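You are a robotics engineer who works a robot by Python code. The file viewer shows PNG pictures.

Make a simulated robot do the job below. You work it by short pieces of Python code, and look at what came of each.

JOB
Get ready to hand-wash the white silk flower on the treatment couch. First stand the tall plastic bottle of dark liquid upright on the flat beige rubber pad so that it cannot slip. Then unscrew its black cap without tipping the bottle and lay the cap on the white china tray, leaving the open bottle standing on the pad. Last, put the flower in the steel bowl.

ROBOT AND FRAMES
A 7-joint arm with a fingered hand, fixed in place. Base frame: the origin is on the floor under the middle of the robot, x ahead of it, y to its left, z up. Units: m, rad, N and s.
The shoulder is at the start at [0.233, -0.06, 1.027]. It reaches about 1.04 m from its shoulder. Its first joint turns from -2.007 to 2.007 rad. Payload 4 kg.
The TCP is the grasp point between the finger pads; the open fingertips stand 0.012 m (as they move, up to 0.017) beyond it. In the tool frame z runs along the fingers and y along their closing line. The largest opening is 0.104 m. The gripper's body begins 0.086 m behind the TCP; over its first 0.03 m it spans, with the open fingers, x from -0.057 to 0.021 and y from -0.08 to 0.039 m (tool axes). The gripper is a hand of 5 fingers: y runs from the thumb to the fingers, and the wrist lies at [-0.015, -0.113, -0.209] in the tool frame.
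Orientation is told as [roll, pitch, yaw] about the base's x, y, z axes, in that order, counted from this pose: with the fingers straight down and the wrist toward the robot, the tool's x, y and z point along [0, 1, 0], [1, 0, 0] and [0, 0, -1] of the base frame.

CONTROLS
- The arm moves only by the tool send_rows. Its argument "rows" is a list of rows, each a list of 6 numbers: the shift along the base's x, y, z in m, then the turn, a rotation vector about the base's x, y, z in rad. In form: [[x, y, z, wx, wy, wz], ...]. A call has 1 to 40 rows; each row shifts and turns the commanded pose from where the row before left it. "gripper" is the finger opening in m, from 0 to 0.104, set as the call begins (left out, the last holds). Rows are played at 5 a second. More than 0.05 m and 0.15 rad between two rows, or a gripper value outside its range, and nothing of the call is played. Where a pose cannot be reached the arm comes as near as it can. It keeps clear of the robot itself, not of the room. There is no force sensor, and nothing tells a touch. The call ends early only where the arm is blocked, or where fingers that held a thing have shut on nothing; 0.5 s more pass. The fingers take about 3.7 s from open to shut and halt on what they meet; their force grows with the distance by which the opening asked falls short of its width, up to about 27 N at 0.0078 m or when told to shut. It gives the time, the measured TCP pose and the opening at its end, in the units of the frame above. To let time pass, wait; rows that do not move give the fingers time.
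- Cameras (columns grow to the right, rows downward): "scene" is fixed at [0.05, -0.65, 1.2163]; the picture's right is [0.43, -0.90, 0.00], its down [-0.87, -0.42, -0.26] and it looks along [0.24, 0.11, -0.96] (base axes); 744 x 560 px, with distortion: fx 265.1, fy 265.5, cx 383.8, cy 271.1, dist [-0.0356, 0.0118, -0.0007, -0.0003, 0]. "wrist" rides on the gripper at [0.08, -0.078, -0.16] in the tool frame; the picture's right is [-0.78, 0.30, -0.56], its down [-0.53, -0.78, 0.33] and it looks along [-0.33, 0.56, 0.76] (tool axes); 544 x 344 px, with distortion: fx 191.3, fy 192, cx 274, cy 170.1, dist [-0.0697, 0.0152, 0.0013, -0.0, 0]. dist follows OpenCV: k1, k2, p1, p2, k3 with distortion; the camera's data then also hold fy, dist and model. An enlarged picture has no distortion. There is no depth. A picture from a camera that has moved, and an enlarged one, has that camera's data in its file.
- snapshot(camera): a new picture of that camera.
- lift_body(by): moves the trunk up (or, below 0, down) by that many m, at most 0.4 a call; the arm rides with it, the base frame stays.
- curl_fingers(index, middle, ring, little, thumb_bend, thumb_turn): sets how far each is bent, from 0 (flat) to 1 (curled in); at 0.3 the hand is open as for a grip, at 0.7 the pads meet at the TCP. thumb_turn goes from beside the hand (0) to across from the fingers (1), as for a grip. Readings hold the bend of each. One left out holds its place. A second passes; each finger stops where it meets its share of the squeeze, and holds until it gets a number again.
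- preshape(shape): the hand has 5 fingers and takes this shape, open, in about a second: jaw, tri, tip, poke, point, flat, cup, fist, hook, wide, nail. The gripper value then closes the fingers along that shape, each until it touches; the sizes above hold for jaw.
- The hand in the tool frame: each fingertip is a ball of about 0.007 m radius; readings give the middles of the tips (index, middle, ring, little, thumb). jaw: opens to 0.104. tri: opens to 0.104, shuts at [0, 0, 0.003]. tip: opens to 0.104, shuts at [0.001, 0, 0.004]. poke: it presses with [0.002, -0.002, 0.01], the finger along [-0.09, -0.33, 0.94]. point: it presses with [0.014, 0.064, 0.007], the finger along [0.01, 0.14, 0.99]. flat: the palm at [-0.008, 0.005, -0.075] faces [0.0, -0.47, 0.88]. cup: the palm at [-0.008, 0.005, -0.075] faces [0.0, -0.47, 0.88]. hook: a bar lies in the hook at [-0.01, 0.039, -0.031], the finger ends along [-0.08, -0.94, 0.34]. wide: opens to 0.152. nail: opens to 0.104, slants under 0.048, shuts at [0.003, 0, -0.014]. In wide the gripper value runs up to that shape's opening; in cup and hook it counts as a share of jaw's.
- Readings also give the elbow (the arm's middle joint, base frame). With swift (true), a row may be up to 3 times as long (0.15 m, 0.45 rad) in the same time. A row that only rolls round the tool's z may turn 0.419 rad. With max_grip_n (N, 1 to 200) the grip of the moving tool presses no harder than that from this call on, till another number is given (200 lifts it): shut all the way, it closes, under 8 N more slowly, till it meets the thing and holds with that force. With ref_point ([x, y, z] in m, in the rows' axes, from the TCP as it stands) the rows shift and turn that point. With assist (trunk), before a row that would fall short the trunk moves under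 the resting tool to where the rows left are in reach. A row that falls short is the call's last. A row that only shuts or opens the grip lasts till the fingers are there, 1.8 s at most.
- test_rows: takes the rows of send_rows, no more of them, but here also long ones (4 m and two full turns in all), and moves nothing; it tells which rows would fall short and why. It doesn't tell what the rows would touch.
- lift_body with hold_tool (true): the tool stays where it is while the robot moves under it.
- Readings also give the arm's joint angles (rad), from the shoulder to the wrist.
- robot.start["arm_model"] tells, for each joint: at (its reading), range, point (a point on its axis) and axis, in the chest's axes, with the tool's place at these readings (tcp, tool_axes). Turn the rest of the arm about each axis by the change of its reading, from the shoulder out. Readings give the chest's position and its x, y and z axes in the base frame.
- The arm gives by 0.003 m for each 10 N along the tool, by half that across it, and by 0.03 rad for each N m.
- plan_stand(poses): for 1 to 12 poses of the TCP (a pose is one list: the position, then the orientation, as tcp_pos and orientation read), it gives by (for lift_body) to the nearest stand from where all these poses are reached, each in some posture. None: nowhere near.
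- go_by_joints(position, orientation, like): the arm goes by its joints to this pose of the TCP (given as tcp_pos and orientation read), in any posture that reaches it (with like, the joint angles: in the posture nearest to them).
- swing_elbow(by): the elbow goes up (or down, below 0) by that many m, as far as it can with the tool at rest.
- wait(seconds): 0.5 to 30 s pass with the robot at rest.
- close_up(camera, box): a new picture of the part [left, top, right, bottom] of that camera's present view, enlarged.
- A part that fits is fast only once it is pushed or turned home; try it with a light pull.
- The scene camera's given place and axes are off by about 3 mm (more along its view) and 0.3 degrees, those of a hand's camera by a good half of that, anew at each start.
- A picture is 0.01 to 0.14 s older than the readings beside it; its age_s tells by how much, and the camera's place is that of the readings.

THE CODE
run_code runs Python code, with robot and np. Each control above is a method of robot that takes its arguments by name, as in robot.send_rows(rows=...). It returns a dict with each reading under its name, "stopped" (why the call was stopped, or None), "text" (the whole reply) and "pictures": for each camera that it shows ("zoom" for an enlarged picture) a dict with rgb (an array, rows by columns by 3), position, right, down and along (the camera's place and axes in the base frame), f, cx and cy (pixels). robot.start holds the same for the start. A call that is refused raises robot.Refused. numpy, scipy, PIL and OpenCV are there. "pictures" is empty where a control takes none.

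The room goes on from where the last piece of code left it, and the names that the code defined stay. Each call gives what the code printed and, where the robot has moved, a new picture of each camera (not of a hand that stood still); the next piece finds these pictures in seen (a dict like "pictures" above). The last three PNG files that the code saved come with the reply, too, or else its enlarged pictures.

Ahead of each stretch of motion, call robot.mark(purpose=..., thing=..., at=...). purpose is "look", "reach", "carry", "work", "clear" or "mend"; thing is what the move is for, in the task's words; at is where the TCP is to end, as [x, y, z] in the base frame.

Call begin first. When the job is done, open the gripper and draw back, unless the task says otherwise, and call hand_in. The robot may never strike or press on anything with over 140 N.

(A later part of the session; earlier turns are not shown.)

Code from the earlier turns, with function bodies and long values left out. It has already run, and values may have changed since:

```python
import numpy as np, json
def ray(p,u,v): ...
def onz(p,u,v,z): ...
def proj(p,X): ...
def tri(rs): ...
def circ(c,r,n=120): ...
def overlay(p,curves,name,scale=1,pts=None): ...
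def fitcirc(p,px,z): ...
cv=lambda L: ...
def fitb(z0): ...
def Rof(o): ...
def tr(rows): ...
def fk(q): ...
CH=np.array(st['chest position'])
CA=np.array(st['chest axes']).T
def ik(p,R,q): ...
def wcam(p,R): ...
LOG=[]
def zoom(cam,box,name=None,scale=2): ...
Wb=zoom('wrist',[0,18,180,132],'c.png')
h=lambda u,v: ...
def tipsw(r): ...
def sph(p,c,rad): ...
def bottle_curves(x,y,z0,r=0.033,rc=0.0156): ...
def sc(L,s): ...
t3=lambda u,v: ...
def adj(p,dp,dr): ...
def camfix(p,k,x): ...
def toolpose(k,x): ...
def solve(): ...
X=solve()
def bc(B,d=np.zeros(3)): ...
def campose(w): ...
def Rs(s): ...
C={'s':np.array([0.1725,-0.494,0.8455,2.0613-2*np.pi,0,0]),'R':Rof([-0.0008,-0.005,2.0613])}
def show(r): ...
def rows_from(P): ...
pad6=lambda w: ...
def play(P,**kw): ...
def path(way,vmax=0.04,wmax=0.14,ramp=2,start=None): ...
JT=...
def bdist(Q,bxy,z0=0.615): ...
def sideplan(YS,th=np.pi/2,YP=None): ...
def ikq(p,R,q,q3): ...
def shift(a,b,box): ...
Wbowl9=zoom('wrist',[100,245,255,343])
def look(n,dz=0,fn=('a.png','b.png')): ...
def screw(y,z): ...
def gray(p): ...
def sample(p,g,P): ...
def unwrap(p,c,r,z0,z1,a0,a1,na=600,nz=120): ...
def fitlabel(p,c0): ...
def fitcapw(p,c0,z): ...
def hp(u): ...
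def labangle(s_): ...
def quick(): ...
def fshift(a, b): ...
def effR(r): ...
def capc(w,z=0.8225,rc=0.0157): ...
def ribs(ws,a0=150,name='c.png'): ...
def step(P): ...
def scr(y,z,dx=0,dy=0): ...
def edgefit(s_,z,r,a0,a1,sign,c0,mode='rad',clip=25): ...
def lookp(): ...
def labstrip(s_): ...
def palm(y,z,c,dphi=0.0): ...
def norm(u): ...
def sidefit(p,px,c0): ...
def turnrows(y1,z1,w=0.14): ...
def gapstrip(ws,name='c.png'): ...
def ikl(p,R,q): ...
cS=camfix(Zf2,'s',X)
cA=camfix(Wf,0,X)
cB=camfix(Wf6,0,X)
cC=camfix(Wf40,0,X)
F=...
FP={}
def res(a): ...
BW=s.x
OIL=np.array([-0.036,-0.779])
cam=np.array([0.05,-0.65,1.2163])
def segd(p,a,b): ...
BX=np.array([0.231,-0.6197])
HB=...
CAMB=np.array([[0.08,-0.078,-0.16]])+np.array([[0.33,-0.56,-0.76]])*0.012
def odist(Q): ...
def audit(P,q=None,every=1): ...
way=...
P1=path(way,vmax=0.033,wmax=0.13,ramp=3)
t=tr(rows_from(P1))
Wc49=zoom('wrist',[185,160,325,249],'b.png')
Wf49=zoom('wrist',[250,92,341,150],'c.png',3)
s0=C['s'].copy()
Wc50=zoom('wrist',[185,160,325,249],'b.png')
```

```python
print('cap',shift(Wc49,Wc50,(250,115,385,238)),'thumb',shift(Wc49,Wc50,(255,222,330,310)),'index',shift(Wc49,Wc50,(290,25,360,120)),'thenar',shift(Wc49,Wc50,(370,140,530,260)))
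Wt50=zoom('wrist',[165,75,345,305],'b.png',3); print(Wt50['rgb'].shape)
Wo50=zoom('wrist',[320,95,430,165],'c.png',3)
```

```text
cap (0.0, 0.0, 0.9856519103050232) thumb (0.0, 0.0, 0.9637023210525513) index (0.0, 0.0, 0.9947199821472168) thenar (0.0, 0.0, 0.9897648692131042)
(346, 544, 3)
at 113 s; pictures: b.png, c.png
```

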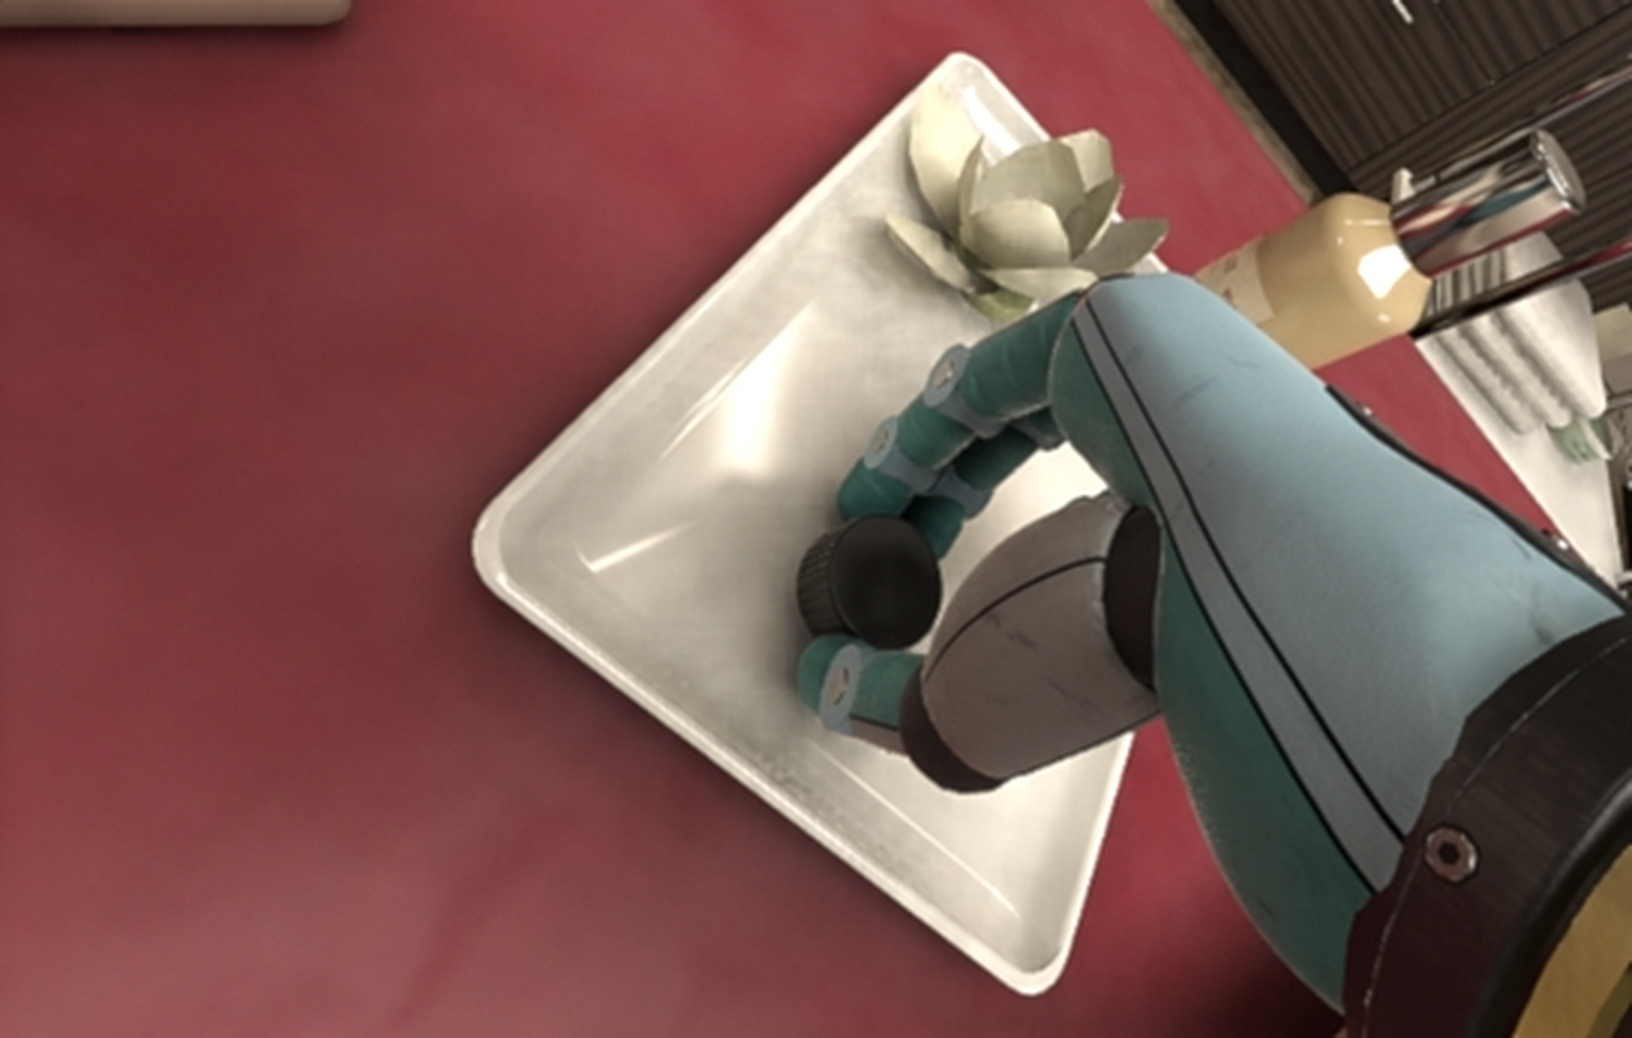

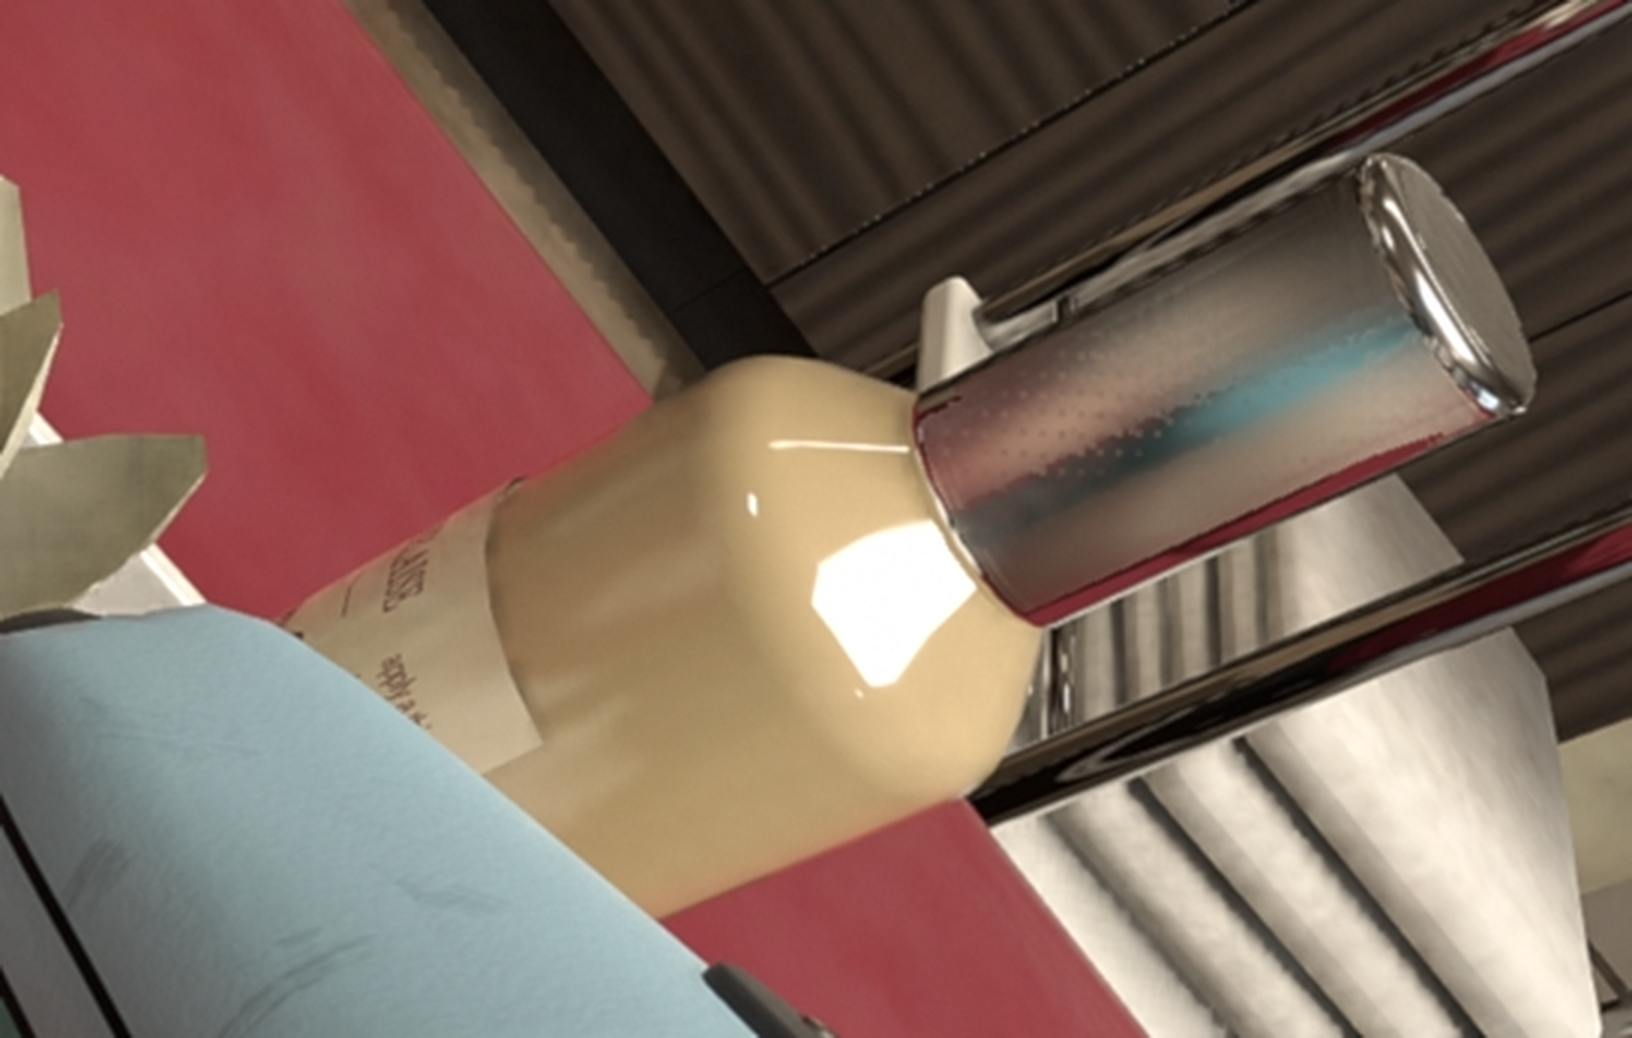

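```python
s0=C['s'].copy()
r=play([s0+np.array([0,0,-dz,0,0,0]) for dz in (0.0017,0.003)])
Wc51=zoom('wrist',[185,160,325,249],'b.png'); print(campose(Wc51))
print('cap',shift(Wc50,Wc51,(250,115,385,238)),'thumb',shift(Wc50,Wc51,(255,222,330,310)),'index',shift(Wc50,Wc51,(290,25,360,120)),'tray',shift(Wc49,Wc50,(20,160,150,320)),shift(Wc50,Wc51,(20,160,150,320)))
```

```text
{'stopped': None, 't': 113.8, 'tcp_pos': [0.0029, -0.6504, 0.6317], 'orientation': [-0.001, 0.003, -1.332], 'finger_gap': 0.0243, 'bend': [0.62, 0.63, 1.0, 1.0, 0.59, 1.0], 'joint angles': [1.705, 1.187, -0.513, 1.716, -1.117, -0.82, 0.792], 'elbow': [0.1583, -0.4603, 1.1519], 'chest position': [0.2325, -0.0007, 1.0251]}
tips [[0.0094, 0.0167, 0.0037], [-0.0091, 0.0171, 0.0046], [-0.0254, -0.0046, -0.0652], [-0.0368, -0.0051, -0.0707], [-0.0001, -0.0222, 0.0035]]
cmd [ 0.005  -0.65    0.6285 -1.33    0.      0.    ] err [-0.0021 -0.0004  0.0032] [ 0.0027  0.0017 -0.002 ]
(array([ 0.0031, -0.6488,  0.6308]), array([-0.0013,  0.0053, -1.3315]))
cap (0.0, -0.75, 0.9886851906776428) thumb (-0.25, 1.0, 0.9826503396034241) index (-2.0, -0.75, 0.9966133832931519) tray (6.5, -6.0, 0.9972195625305176) (-0.5, -2.0, 0.9995747804641724)
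at 114 s; pictures: scene, wrist, b.png
```

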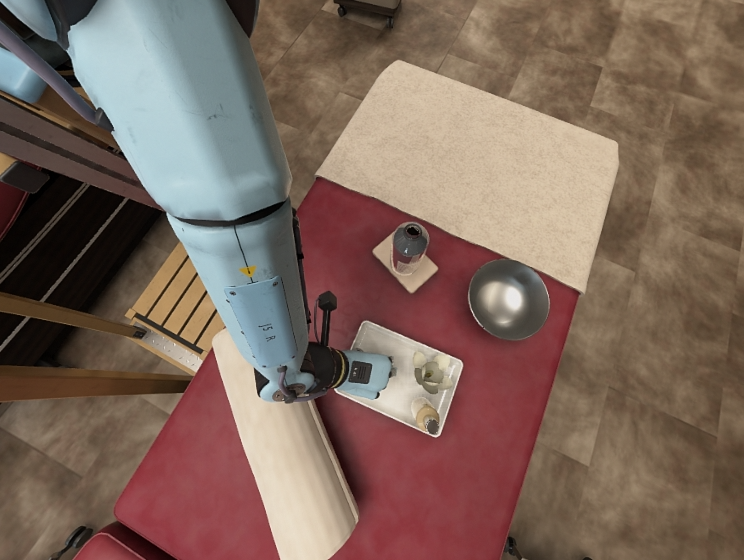

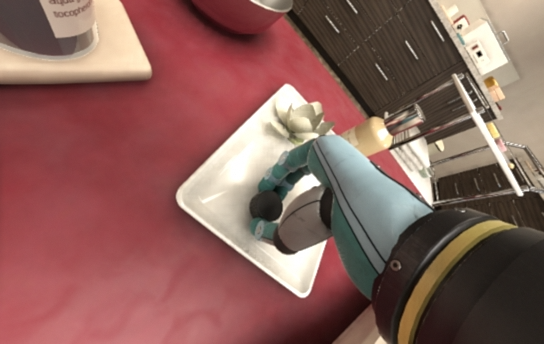

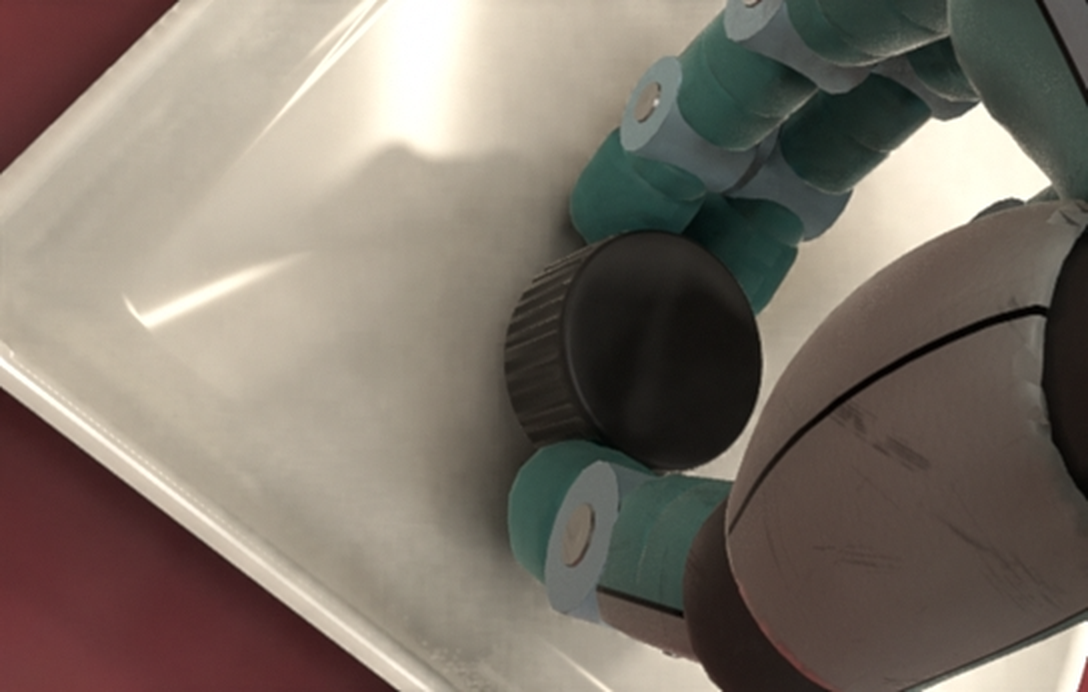

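```python
cD=camfix(Wf49,0,X)
F49={'D':(1150,270),'E':(1403,625),'B':(1105,835),'A':(300,590),'Cc':(485,68),'iC':(682,268),'iD':(1000,305),'iE':(1222,440),'iB':(900,545)}
for k,q49 in F49.items():
    v=F[k]; rs=[ray(c,*t3(*q)) for c,q in zip((cA,cB,cC),v[1:]) if q]+[ray(cD,*t3(*q49))]*2
    FP[k],e=tri(rs); print(k,FP[k],np.round(e,4),'scene px',(proj(cS,FP[k])[0]+.5)*2)
print('oil top',tri([ray(camfix(Wo50,0,X),*t3(1465,275)),ray(cB,*t3(310,175))]))
# outline of petal B's back and D's tip seen from above
for q,z in (((513,515),0.646),((500,590),0.655),((520,660),0.66),((567,717),0.66),((965,707),0.654),((930,640),0.645),((920,765),0.655),((830,778),0.648)): print(q,onz(cS,*h(*q),z))
Wb51=zoom('wrist',[175,0,305,60])
prof=[(0.6836,0.0843),(0.66,0.080),(0.645,0.074),(0.632,0.063),(0.622,0.048),(0.616,0.03)]
cur=[circ([BW[0],BW[1],z],r_) for z,r_ in prof]
overlay(camfix(Wb51,0,X),cur,'a.png',3); overlay(camfix(Wbowl9,0,X),cur,'b.png',3); overlay(camfix(Wb,0,X),cur,'c.png',3)
```

```text
D [ 0.0323 -0.8159  0.6518] [0.0029 0.0033 0.0012 0.002  0.002 ] scene px [969.0771 729.9108]
E [ 0.0024 -0.7861  0.6664] [0.0029 0.0039 0.0013 0.0024 0.0024] scene px [753.5072 837.7234]
B [ 0.0123 -0.7427  0.6647] [0.0033 0.0023 0.0031 0.0021 0.0021] scene px [532.4239 652.8177]
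A [ 0.0612 -0.7265  0.6371] [0.0033 0.0019 0.0021 0.0021] scene px [540.8409 323.2544]
Cc [ 0.0802 -0.7949  0.6313] [0.0017 0.0014 0.0028 0.0006 0.0006] scene px [930.0465 395.4653]
iC [ 0.059  -0.7746  0.6461] [0.0047 0.0029 0.0013 0.0013] scene px [796.6948 463.1164]
iD [ 0.0397 -0.7923  0.654 ] [0.0022 0.0037 0.0001 0.0014 0.0014] scene px [858.9665 623.5336]
iE [ 0.0231 -0.7828  0.6664] [0.0035 0.0033 0.0018 0.0025 0.0025] scene px [783.9067 704.2474]
iB [ 0.0333 -0.7536  0.6613] [0.0038 0.003  0.0022 0.001  0.001 ] scene px [640.2896 558.762 ]
oil top (array([-0.0458, -0.7971,  0.7489]), [0.00014740151172684115, 0.00014740151172663635])
(513, 515) [ 0.0299 -0.7339  0.646 ]
(500, 590) [ 0.0183 -0.7355  0.655 ]
(520, 660) [ 0.01   -0.7422  0.66  ]
(567, 717) [ 0.0054 -0.7528  0.66  ]
(965, 707) [ 0.0353 -0.8134  0.654 ]
(930, 640) [ 0.0424 -0.8066  0.645 ]
(920, 765) [ 0.0238 -0.8097  0.655 ]
(830, 778) [ 0.015  -0.7987  0.648 ]
at 114 s; pictures: a.png, b.png, c.png
```

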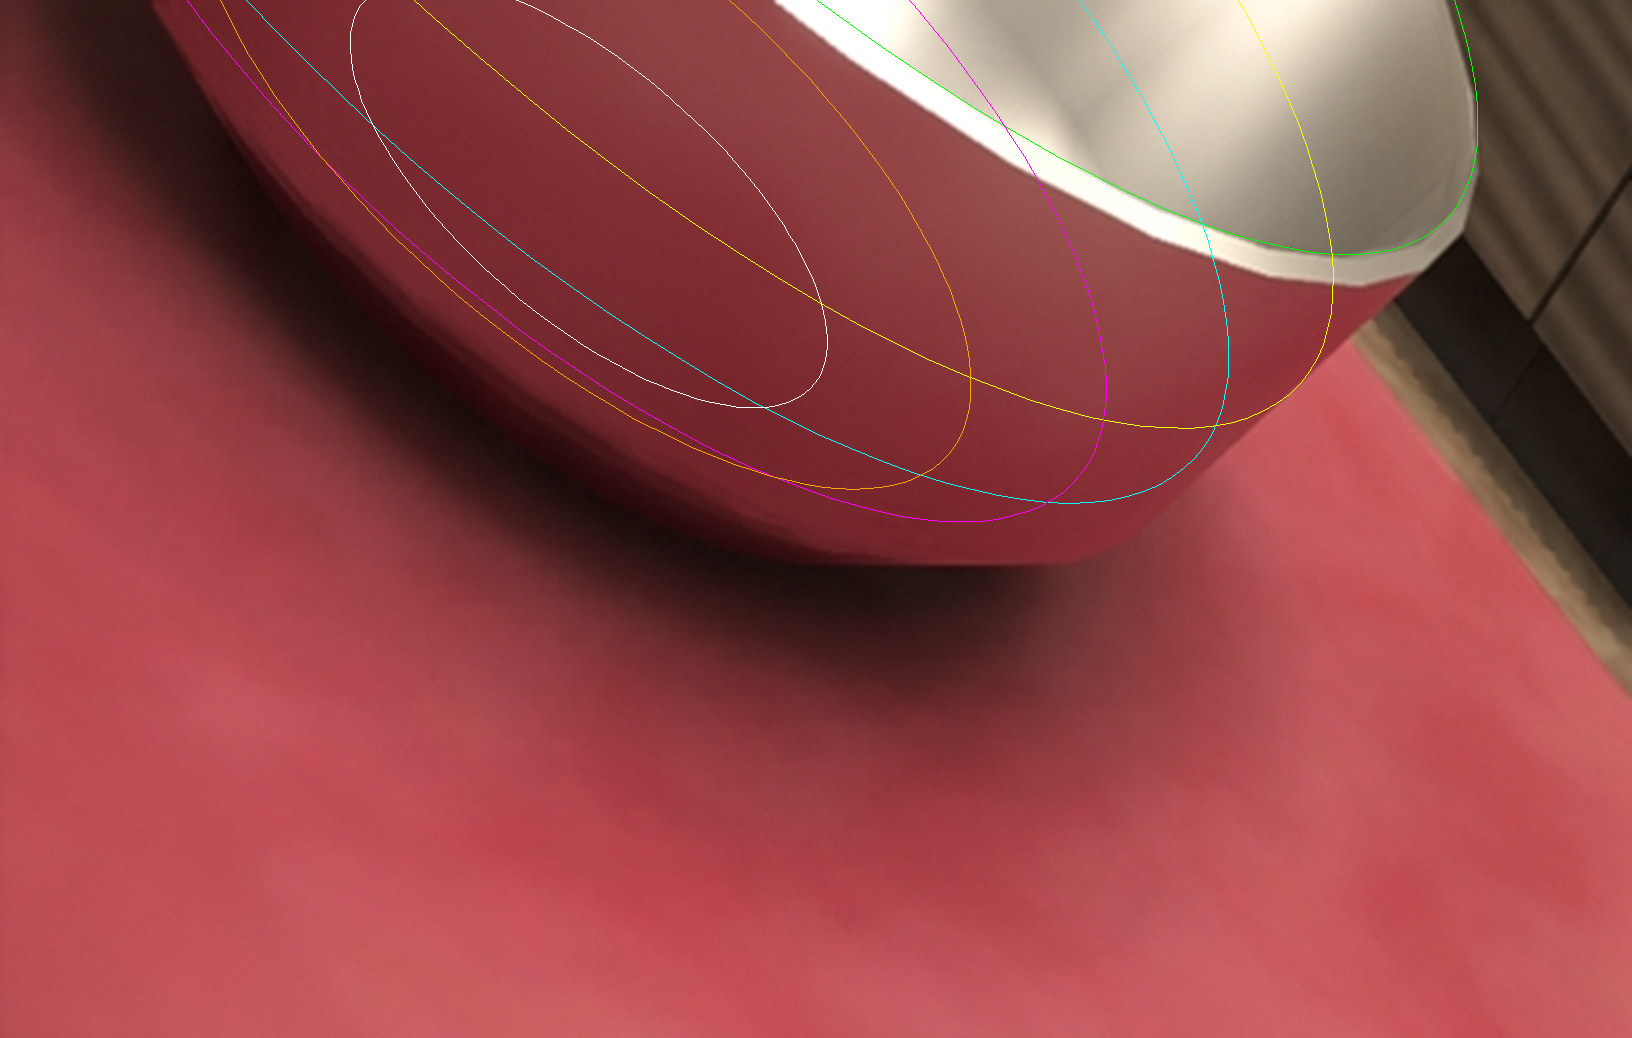

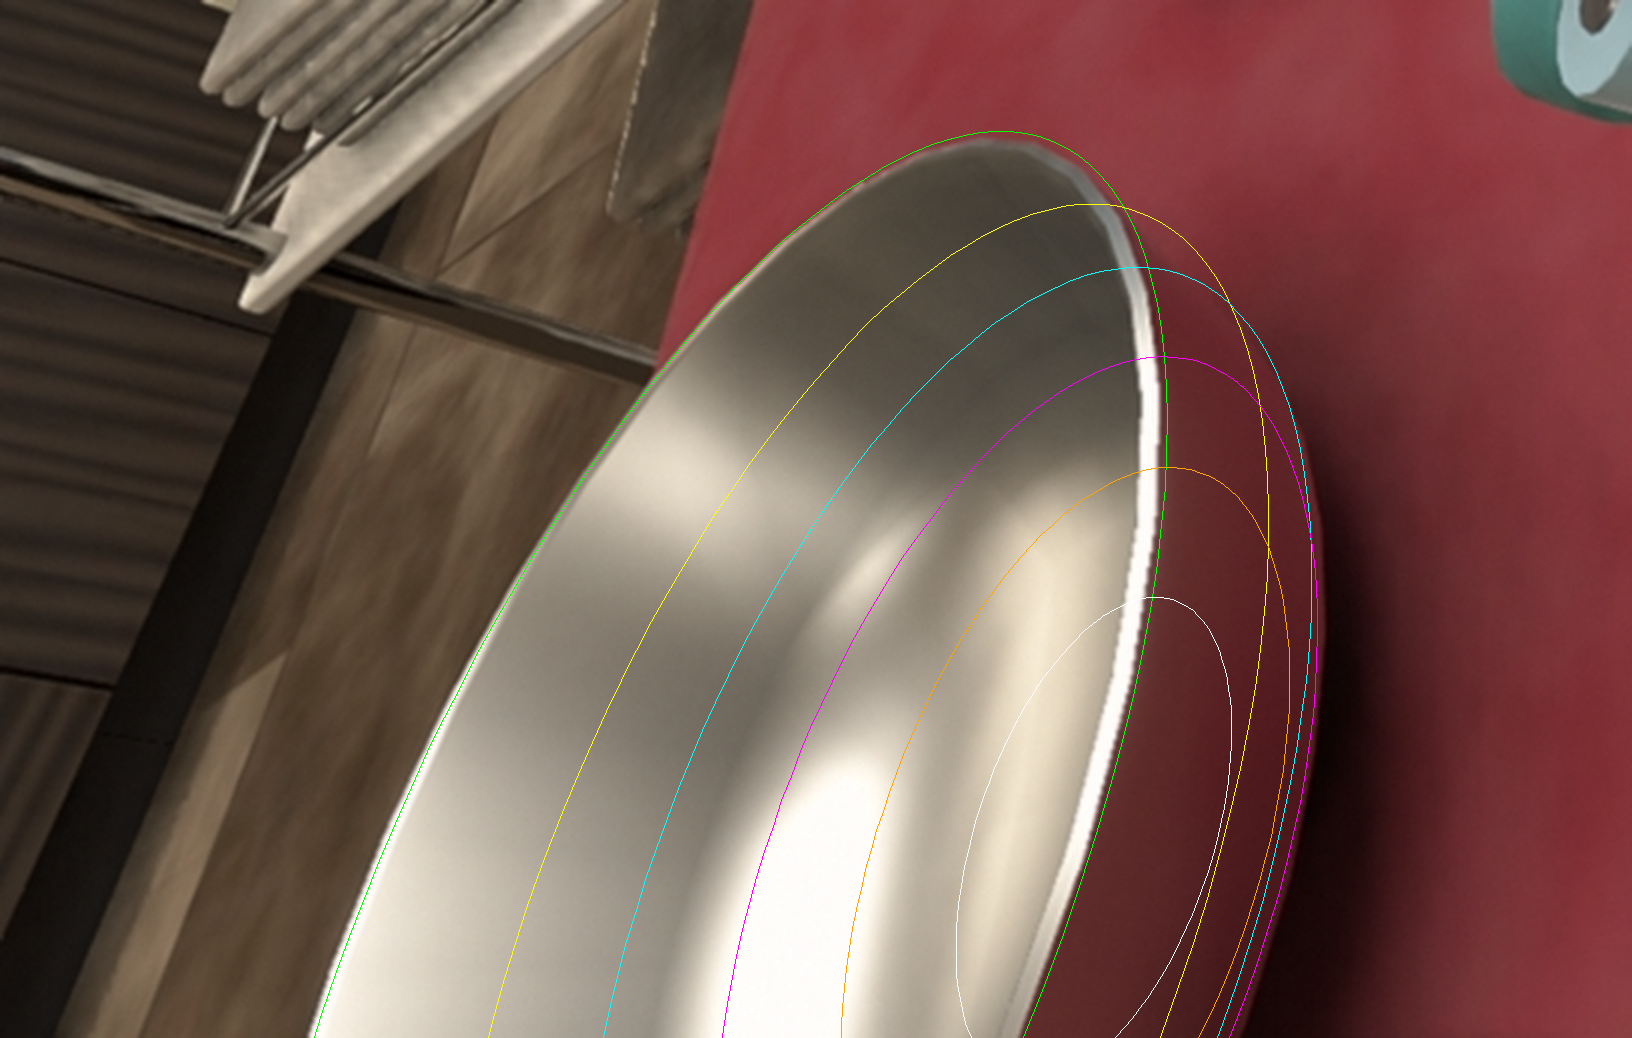

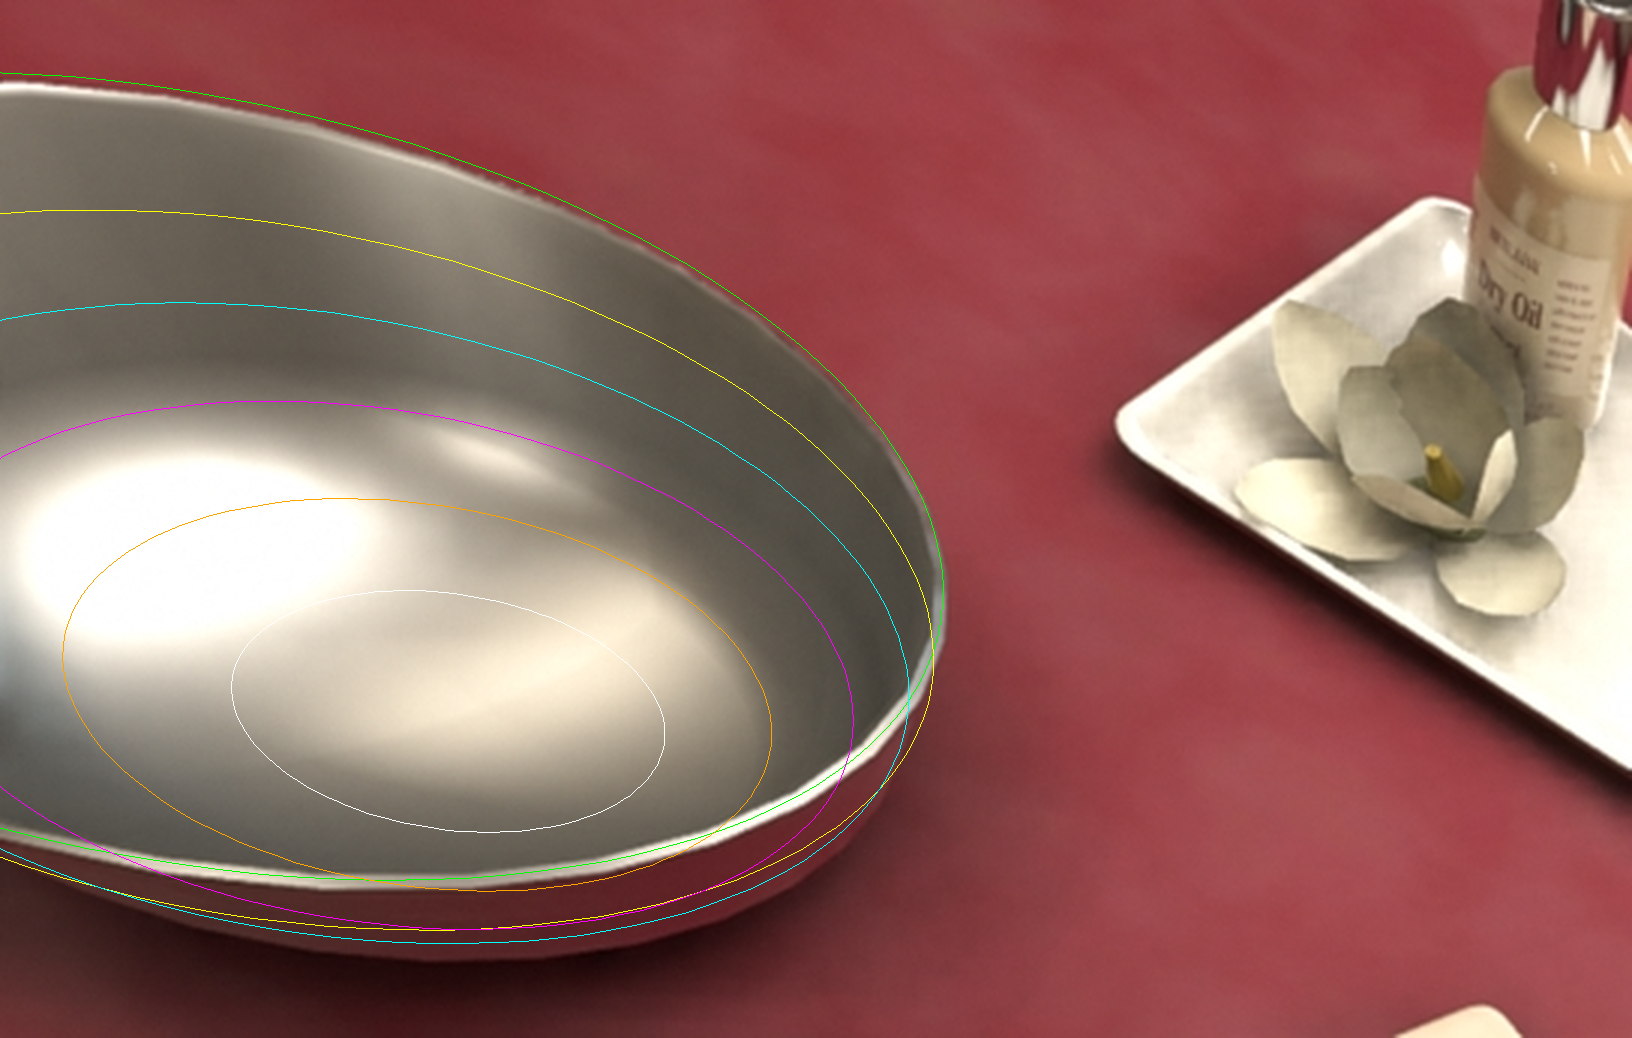

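```python
G=np.array([0.032,-0.7745,0.648,-1.39,-0.38,0]); zt=Rs(G)[:,2]
HOV=G.copy(); HOV[:3]-=0.055*zt; print(HOV)
s0=C['s'].copy()
Pa=[s0+np.array([0,0,dz,0,0,0]) for dz in (0.002,0.003,0.004,0.006,0.010)]
Pb=path([[0.007,-0.653,0.668,-1.335,-0.03,0],[0.030,-0.695,0.706,-1.36,-0.23,0],HOV],vmax=0.022,wmax=0.1,ramp=2,start=Pa[-1])
P2=np.vstack([Pa,Pb]); print(len(P2))
P3=path([G],vmax=0.012,start=HOV)
q=audit(np.vstack([P2,P3]))
print(tr(rows_from(np.vstack([P2,P3]))))
```

```text
[ 0.0521 -0.7708  0.6991 -1.39   -0.38    0.    ]
15
[ 0.005 -0.65   0.631 -1.33   0.     0.   ] [ 1.7   1.19 -0.51  1.72 -1.11 -0.82  0.79] dq 0.01 e 0.0000 | scam 0.150 arm-bottle 0.167 hand-bottle 0.170 cam-bottle 0.124 hand-oil 0.037
[ 0.005 -0.65   0.632 -1.33   0.     0.   ] [ 1.7   1.19 -0.51  1.72 -1.11 -0.82  0.79] dq 0.00 e 0.0000 | scam 0.150 arm-bottle 0.167 hand-bottle 0.170 cam-bottle 0.124 hand-oil 0.037
[ 0.005 -0.65   0.633 -1.33   0.     0.   ] [ 1.7   1.19 -0.51  1.72 -1.11 -0.82  0.79] dq 0.00 e 0.0000 | scam 0.150 arm-bottle 0.167 hand-bottle 0.170 cam-bottle 0.124 hand-oil 0.037
[ 0.005 -0.65   0.635 -1.33   0.     0.   ] [ 1.7   1.18 -0.51  1.72 -1.11 -0.82  0.79] dq 0.00 e 0.0000 | scam 0.149 arm-bottle 0.167 hand-bottle 0.170 cam-bottle 0.125 hand-oil 0.037
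[ 0.005 -0.65   0.639 -1.33   0.     0.   ] [ 1.7   1.17 -0.51  1.73 -1.12 -0.82  0.79] dq 0.01 e 0.0000 | scam 0.147 arm-bottle 0.167 hand-bottle 0.170 cam-bottle 0.126 hand-oil 0.037
[ 0.005 -0.65   0.647 -1.331 -0.004  0.   ] [ 1.69  1.16 -0.52  1.74 -1.13 -0.82  0.8 ] dq 0.02 e 0.0000 | scam 0.144 arm-bottle 0.168 hand-bottle 0.169 cam-bottle 0.127 hand-oil 0.037
[ 0.006 -0.652  0.663 -1.334 -0.022  0.   ] [ 1.68  1.12 -0.53  1.76 -1.13 -0.8   0.8 ] dq 0.03 e 0.0000 | scam 0.138 arm-bottle 0.166 hand-bottle 0.167 cam-bottle 0.127 hand-oil 0.038
[ 0.011 -0.659  0.682 -1.34  -0.07   0.   ] [ 1.63  1.08 -0.55  1.79 -1.1  -0.76  0.78] dq 0.04 e 0.0000 | scam 0.134 arm-bottle 0.158 hand-bottle 0.161 cam-bottle 0.120 hand-oil 0.037
[ 0.019 -0.672  0.696 -1.348 -0.138  0.   ] [ 1.58  1.06 -0.57  1.8  -1.04 -0.7   0.74] dq 0.06 e 0.0000 | scam 0.136 arm-bottle 0.145 hand-bottle 0.151 cam-bottle 0.101 hand-oil 0.030
[ 0.027 -0.689  0.705 -1.357 -0.208  0.   ] [ 1.51  1.05 -0.59  1.8  -0.96 -0.64  0.7 ] dq 0.07 e 0.0000 | scam 0.144 arm-bottle 0.129 hand-bottle 0.140 cam-bottle 0.078 hand-oil 0.031
[ 0.035 -0.708  0.706 -1.366 -0.266  0.   ] [ 1.46  1.07 -0.61  1.77 -0.89 -0.58  0.68] dq 0.07 e 0.0000 | scam 0.153 arm-bottle 0.114 hand-bottle 0.130 cam-bottle 0.056 hand-oil 0.035
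[ 0.041 -0.727  0.705 -1.374 -0.313  0.   ] [ 1.43  1.1  -0.62  1.72 -0.85 -0.53  0.67] dq 0.05 e 0.0000 | scam 0.162 arm-bottle 0.101 hand-bottle 0.121 cam-bottle 0.039 hand-oil 0.042
[ 0.047 -0.747  0.703 -1.382 -0.349  0.   ] [ 1.4   1.12 -0.62  1.67 -0.82 -0.48  0.68] dq 0.05 e 0.0000 | scam 0.170 arm-bottle 0.092 hand-bottle 0.114 cam-bottle 0.029 hand-oil 0.053
[ 0.05  -0.763  0.701 -1.387 -0.371  0.   ] [ 1.39  1.15 -0.62  1.62 -0.82 -0.43  0.69] dq 0.05 e 0.0000 | scam 0.175 arm-bottle 0.086 hand-bottle 0.112 cam-bottle 0.027 hand-oil 0.063
[ 0.052 -0.771  0.699 -1.39  -0.38   0.   ] [ 1.39  1.16 -0.62  1.59 -0.82 -0.41  0.7 ] dq 0.03 e 0.0000 | scam 0.177 arm-bottle 0.084 hand-bottle 0.112 cam-bottle 0.029 hand-oil 0.065
[ 0.051 -0.771  0.695 -1.39  -0.38   0.   ] [ 1.39  1.17 -0.62  1.59 -0.81 -0.41  0.7 ] dq 0.01 e 0.0000 | scam 0.178 arm-bottle 0.084 hand-bottle 0.113 cam-bottle 0.030 hand-oil 0.062
[ 0.048 -0.772  0.688 -1.39  -0.38   0.   ] [ 1.4   1.18 -0.62  1.58 -0.8  -0.42  0.69] dq 0.02 e 0.0000 | scam 0.181 arm-bottle 0.082 hand-bottle 0.115 cam-bottle 0.031 hand-oil 0.055
[ 0.044 -0.772  0.678 -1.39  -0.38   0.   ] [ 1.4   1.21 -0.62  1.56 -0.79 -0.43  0.69] dq 0.02 e 0.0000 | scam 0.185 arm-bottle 0.079 hand-bottle 0.117 cam-bottle 0.029 hand-oil 0.047
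[ 0.04  -0.773  0.669 -1.39  -0.38   0.   ] [ 1.41  1.23 -0.62  1.55 -0.78 -0.44  0.69] dq 0.02 e 0.0000 | scam 0.188 arm-bottle 0.076 hand-bottle 0.121 cam-bottle 0.027 hand-oil 0.040
[ 0.036 -0.774  0.659 -1.39  -0.38   0.   ] [ 1.42  1.25 -0.63  1.53 -0.77 -0.44  0.68] dq 0.02 e 0.0000 | scam 0.192 arm-bottle 0.074 hand-bottle 0.125 cam-bottle 0.028 hand-oil 0.035
[ 0.033 -0.774  0.652 -1.39  -0.38   0.   ] [ 1.42  1.27 -0.63  1.52 -0.76 -0.45  0.68] dq 0.02 e 0.0000 | scam 0.195 arm-bottle 0.071 hand-bottle 0.127 cam-bottle 0.029 hand-oil 0.032
[ 0.032 -0.774  0.648 -1.39  -0.38   0.   ] [ 1.43  1.28 -0.63  1.51 -0.76 -0.45  0.68] dq 0.01 e 0.0000 | scam 0.196 arm-bottle 0.070 hand-bottle 0.129 cam-bottle 0.030 hand-oil 0.030
every row is in reach
fingertips at the last pose, as now bent (base frame): [[0.041, -0.79, 0.64], [0.024, -0.793, 0.646], [0.031, -0.77, 0.717], [0.021, -0.77, 0.726], [0.026, -0.753, 0.644]]
at 114 s; pictures: scene, wrist
```

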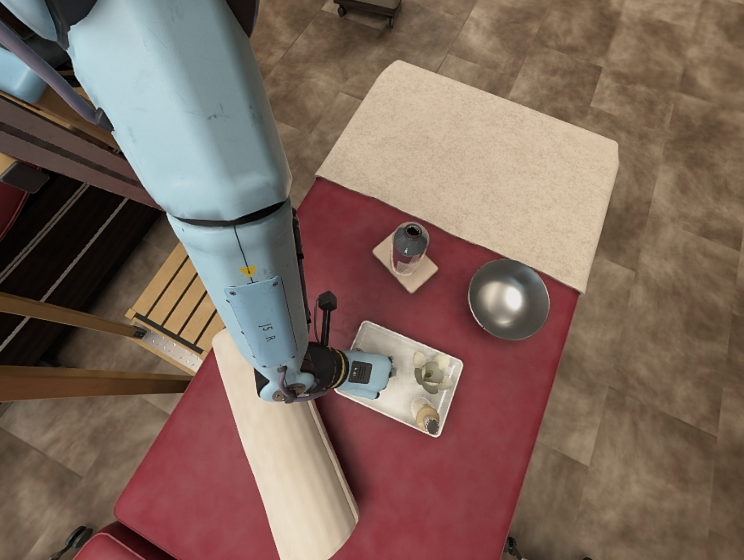

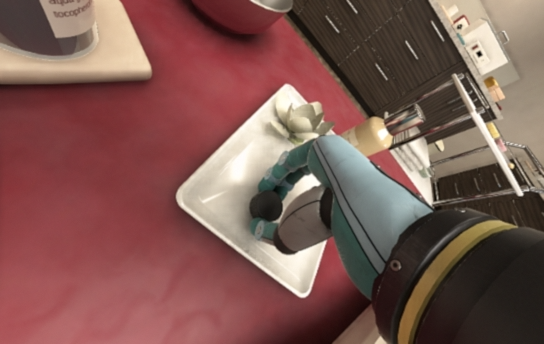

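```python
G=np.array([0.032,-0.7745,0.648,-1.39,-0.34,0]); zt=Rs(G)[:,2]
HOV=G.copy(); HOV[:3]-=0.040*zt
s0=C['s'].copy()
robot.mark(purpose='clear',thing='black cap',at=[0.008,-0.653,0.68])
Pa=[s0+np.array([0,0,dz,0,0,0]) for dz in (0.002,0.003,0.004,0.006,0.011,0.022,0.037)]+[np.array([0.007,-0.652,0.676,-1.335,-0.02,0]),np.array([0.008,-0.653,0.68,-1.337,-0.03,0])]
r=play(Pa,gripper=0.104)
Wc52=zoom('wrist',[165,160,305,249],'c.png')
assert r['stopped'] is None and r['finger_gap']>0.05
robot.mark(purpose='reach',thing='white silk flower',at=[float(v) for v in G[:3]])
r=robot.preshape(shape='jaw'); show(r)
```

```text
{'stopped': None, 't': 116.1, 'tcp_pos': [0.0066, -0.6528, 0.6789], 'orientation': [-0.031, 0.005, -1.338], 'finger_gap': 0.1037, 'bend': [0.3, 0.3, 0.95, 0.96, 0.3, 0.97], 'joint angles': [1.667, 1.086, -0.541, 1.778, -1.155, -0.789, 0.824], 'elbow': [0.1733, -0.4464, 1.1937], 'chest position': [0.2326, -0.0011, 1.025]}
tips [[0.0087, 0.0583, 0.0034], [-0.0075, 0.0589, 0.0041], [-0.0254, -0.0076, -0.056], [-0.0365, -0.0079, -0.0618], [-0.0001, -0.0599, 0.0017]]
cmd [ 0.008 -0.653  0.68  -1.337 -0.03   0.   ] err [-0.0014  0.0002 -0.0011] [ 0.0046  0.0021 -0.001 ]
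{'stopped': None, 't': 117.0, 'tcp_pos': [0.0066, -0.6528, 0.6786], 'orientation': [-0.031, 0.005, -1.338], 'finger_gap': 0.104, 'bend': [0.3, 0.3, 0.35, 0.4, 0.3, 0.97], 'joint angles': [1.667, 1.086, -0.541, 1.777, -1.157, -0.789, 0.824], 'elbow': [0.1733, -0.4464, 1.1937], 'chest position': [0.2326, -0.0011, 1.025]}
tips [[0.006, 0.0584, 0.0026], [-0.0107, 0.0582, 0.0038], [-0.0276, 0.0534, 0.0025], [-0.0449, 0.0482, -0.015], [-0.0003, -0.0602, 0.0023]]
cmd [ 0.008 -0.653  0.68  -1.337 -0.03   0.   ] err [-0.0014  0.0002 -0.0014] [ 0.0046  0.0021 -0.001 ]
at 117 s; pictures: scene, wrist, c.png
```

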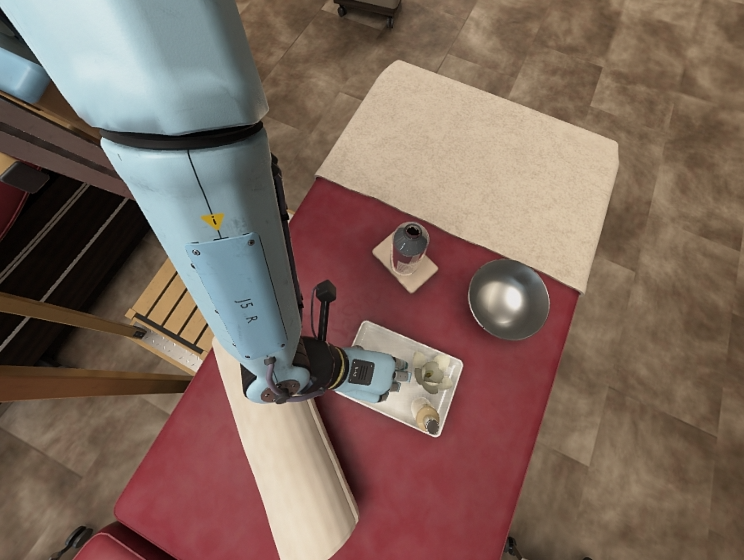

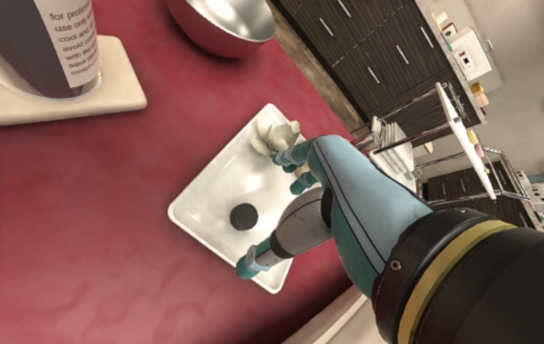

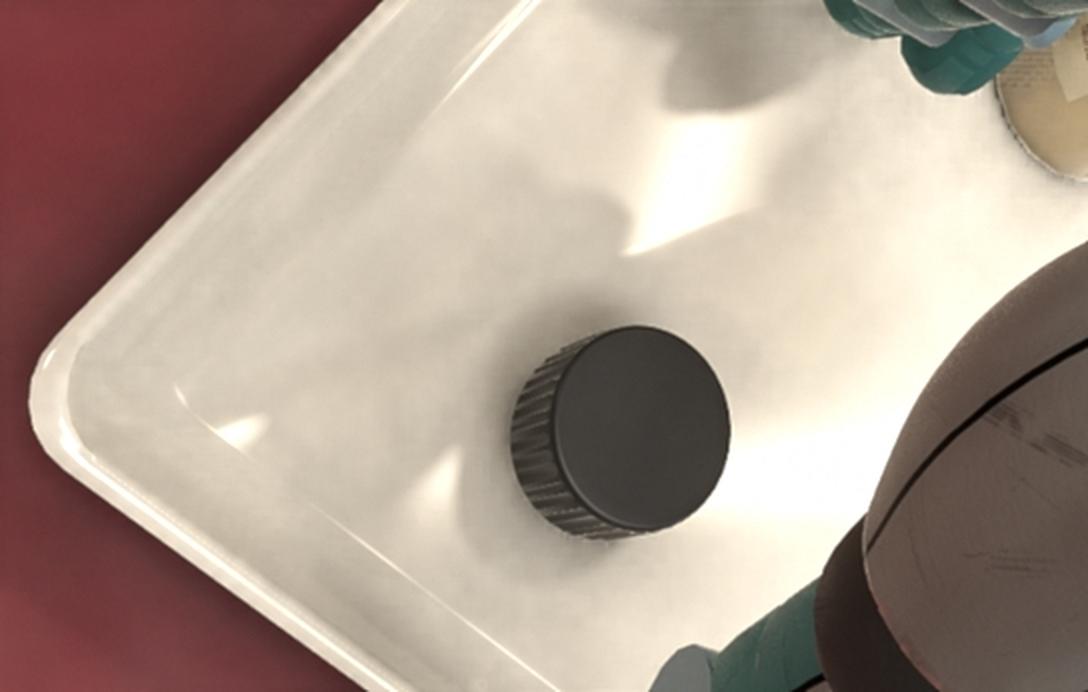

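```python
Pb=path([[0.034,-0.682,0.699,-1.355,-0.18,0],[0.046,-0.735,0.702,-1.378,-0.30,0],HOV],vmax=0.02,wmax=0.08,ramp=2)
q=audit(Pb)
mo=min(odist(s[:3]+HB@Rs(s).T).min() for s in Pb); mc=min(bdist(s[:3]+CAMB@Rs(s).T,BX,0.633).min()-0.025 for s in Pb); print(mo,mc)
t=tr(rows_from(Pb)); print(t)
if t.startswith('every') and mo>0.028 and mc>0.025:
    r=play(Pb)
    Wf53=zoom('wrist',[165,135,345,290],'b.png',3); S53=zoom('scene',[365,290,509,445],'a.png')
```

```text
[ 0.013 -0.657  0.684 -1.34  -0.057  0.   ] [ 1.64  1.08 -0.54  1.79 -1.11 -0.77  0.79] dq 0.04 e 0.0000 | scam 0.133 arm-bottle 0.159 hand-bottle 0.159 cam-bottle 0.122 hand-oil 0.040
[ 0.023 -0.665  0.692 -1.346 -0.109  0.   ] [ 1.59  1.06 -0.56  1.81 -1.05 -0.72  0.75] dq 0.06 e 0.0000 | scam 0.136 arm-bottle 0.144 hand-bottle 0.148 cam-bottle 0.103 hand-oil 0.036
[ 0.033 -0.68   0.699 -1.354 -0.172  0.   ] [ 1.53  1.06 -0.57  1.81 -0.97 -0.67  0.71] dq 0.08 e 0.0000 | scam 0.144 arm-bottle 0.127 hand-bottle 0.136 cam-bottle 0.080 hand-oil 0.035
[ 0.039 -0.697  0.701 -1.363 -0.225  0.   ] [ 1.48  1.07 -0.59  1.79 -0.92 -0.61  0.69] dq 0.06 e 0.0000 | scam 0.152 arm-bottle 0.113 hand-bottle 0.126 cam-bottle 0.059 hand-oil 0.036
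[ 0.044 -0.716  0.702 -1.37  -0.267  0.   ] [ 1.45  1.08 -0.6   1.75 -0.88 -0.56  0.69] dq 0.05 e 0.0000 | scam 0.158 arm-bottle 0.104 hand-bottle 0.122 cam-bottle 0.044 hand-oil 0.041
[ 0.046 -0.735  0.702 -1.378 -0.299  0.   ] [ 1.43  1.1  -0.6   1.7  -0.87 -0.51  0.7 ] dq 0.05 e 0.0000 | scam 0.161 arm-bottle 0.099 hand-bottle 0.118 cam-bottle 0.035 hand-oil 0.046
[ 0.046 -0.753  0.697 -1.384 -0.323  0.   ] [ 1.43  1.13 -0.6   1.64 -0.87 -0.47  0.72] dq 0.06 e 0.0000 | scam 0.164 arm-bottle 0.096 hand-bottle 0.118 cam-bottle 0.034 hand-oil 0.052
[ 0.046 -0.766  0.69  -1.388 -0.336  0.   ] [ 1.44  1.16 -0.59  1.59 -0.87 -0.44  0.73] dq 0.05 e 0.0000 | scam 0.168 arm-bottle 0.093 hand-bottle 0.119 cam-bottle 0.037 hand-oil 0.051
[ 0.045 -0.772  0.686 -1.39  -0.34   0.   ] [ 1.44  1.17 -0.58  1.56 -0.87 -0.43  0.74] dq 0.03 e 0.0000 | scam 0.169 arm-bottle 0.091 hand-bottle 0.121 cam-bottle 0.039 hand-oil 0.048
0.03494161908832909 0.03386450759910474
every row is in reach
fingertips at the last pose, as now bent (base frame): [[0.059, -0.828, 0.68], [0.044, -0.832, 0.684], [0.027, -0.829, 0.693], [0.017, -0.827, 0.713], [0.032, -0.713, 0.683]]
{'stopped': None, 't': 119.5, 'tcp_pos': [0.0429, -0.7719, 0.6839], 'orientation': [-0.335, 0.005, -1.389], 'finger_gap': 0.104, 'bend': [0.3, 0.3, 0.3, 0.3, 0.3, 0.97], 'joint angles': [1.454, 1.168, -0.572, 1.56, -0.894, -0.424, 0.745], 'elbow': [0.2569, -0.4649, 1.1602], 'chest position': [0.2327, -0.0012, 1.025]}
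tips [[0.006, 0.0584, 0.0026], [-0.0109, 0.0598, 0.0038], [-0.0282, 0.0594, -0.0003], [-0.0426, 0.0573, -0.0193], [-0.0003, -0.0602, 0.0023]]
cmd [ 0.0451 -0.7721  0.6857 -1.39   -0.34    0.    ] err [-0.0022  0.0002 -0.0018] [ 0.0058 -0.004   0.001 ]
at 119 s; pictures: scene, wrist, b.png, a.png
```

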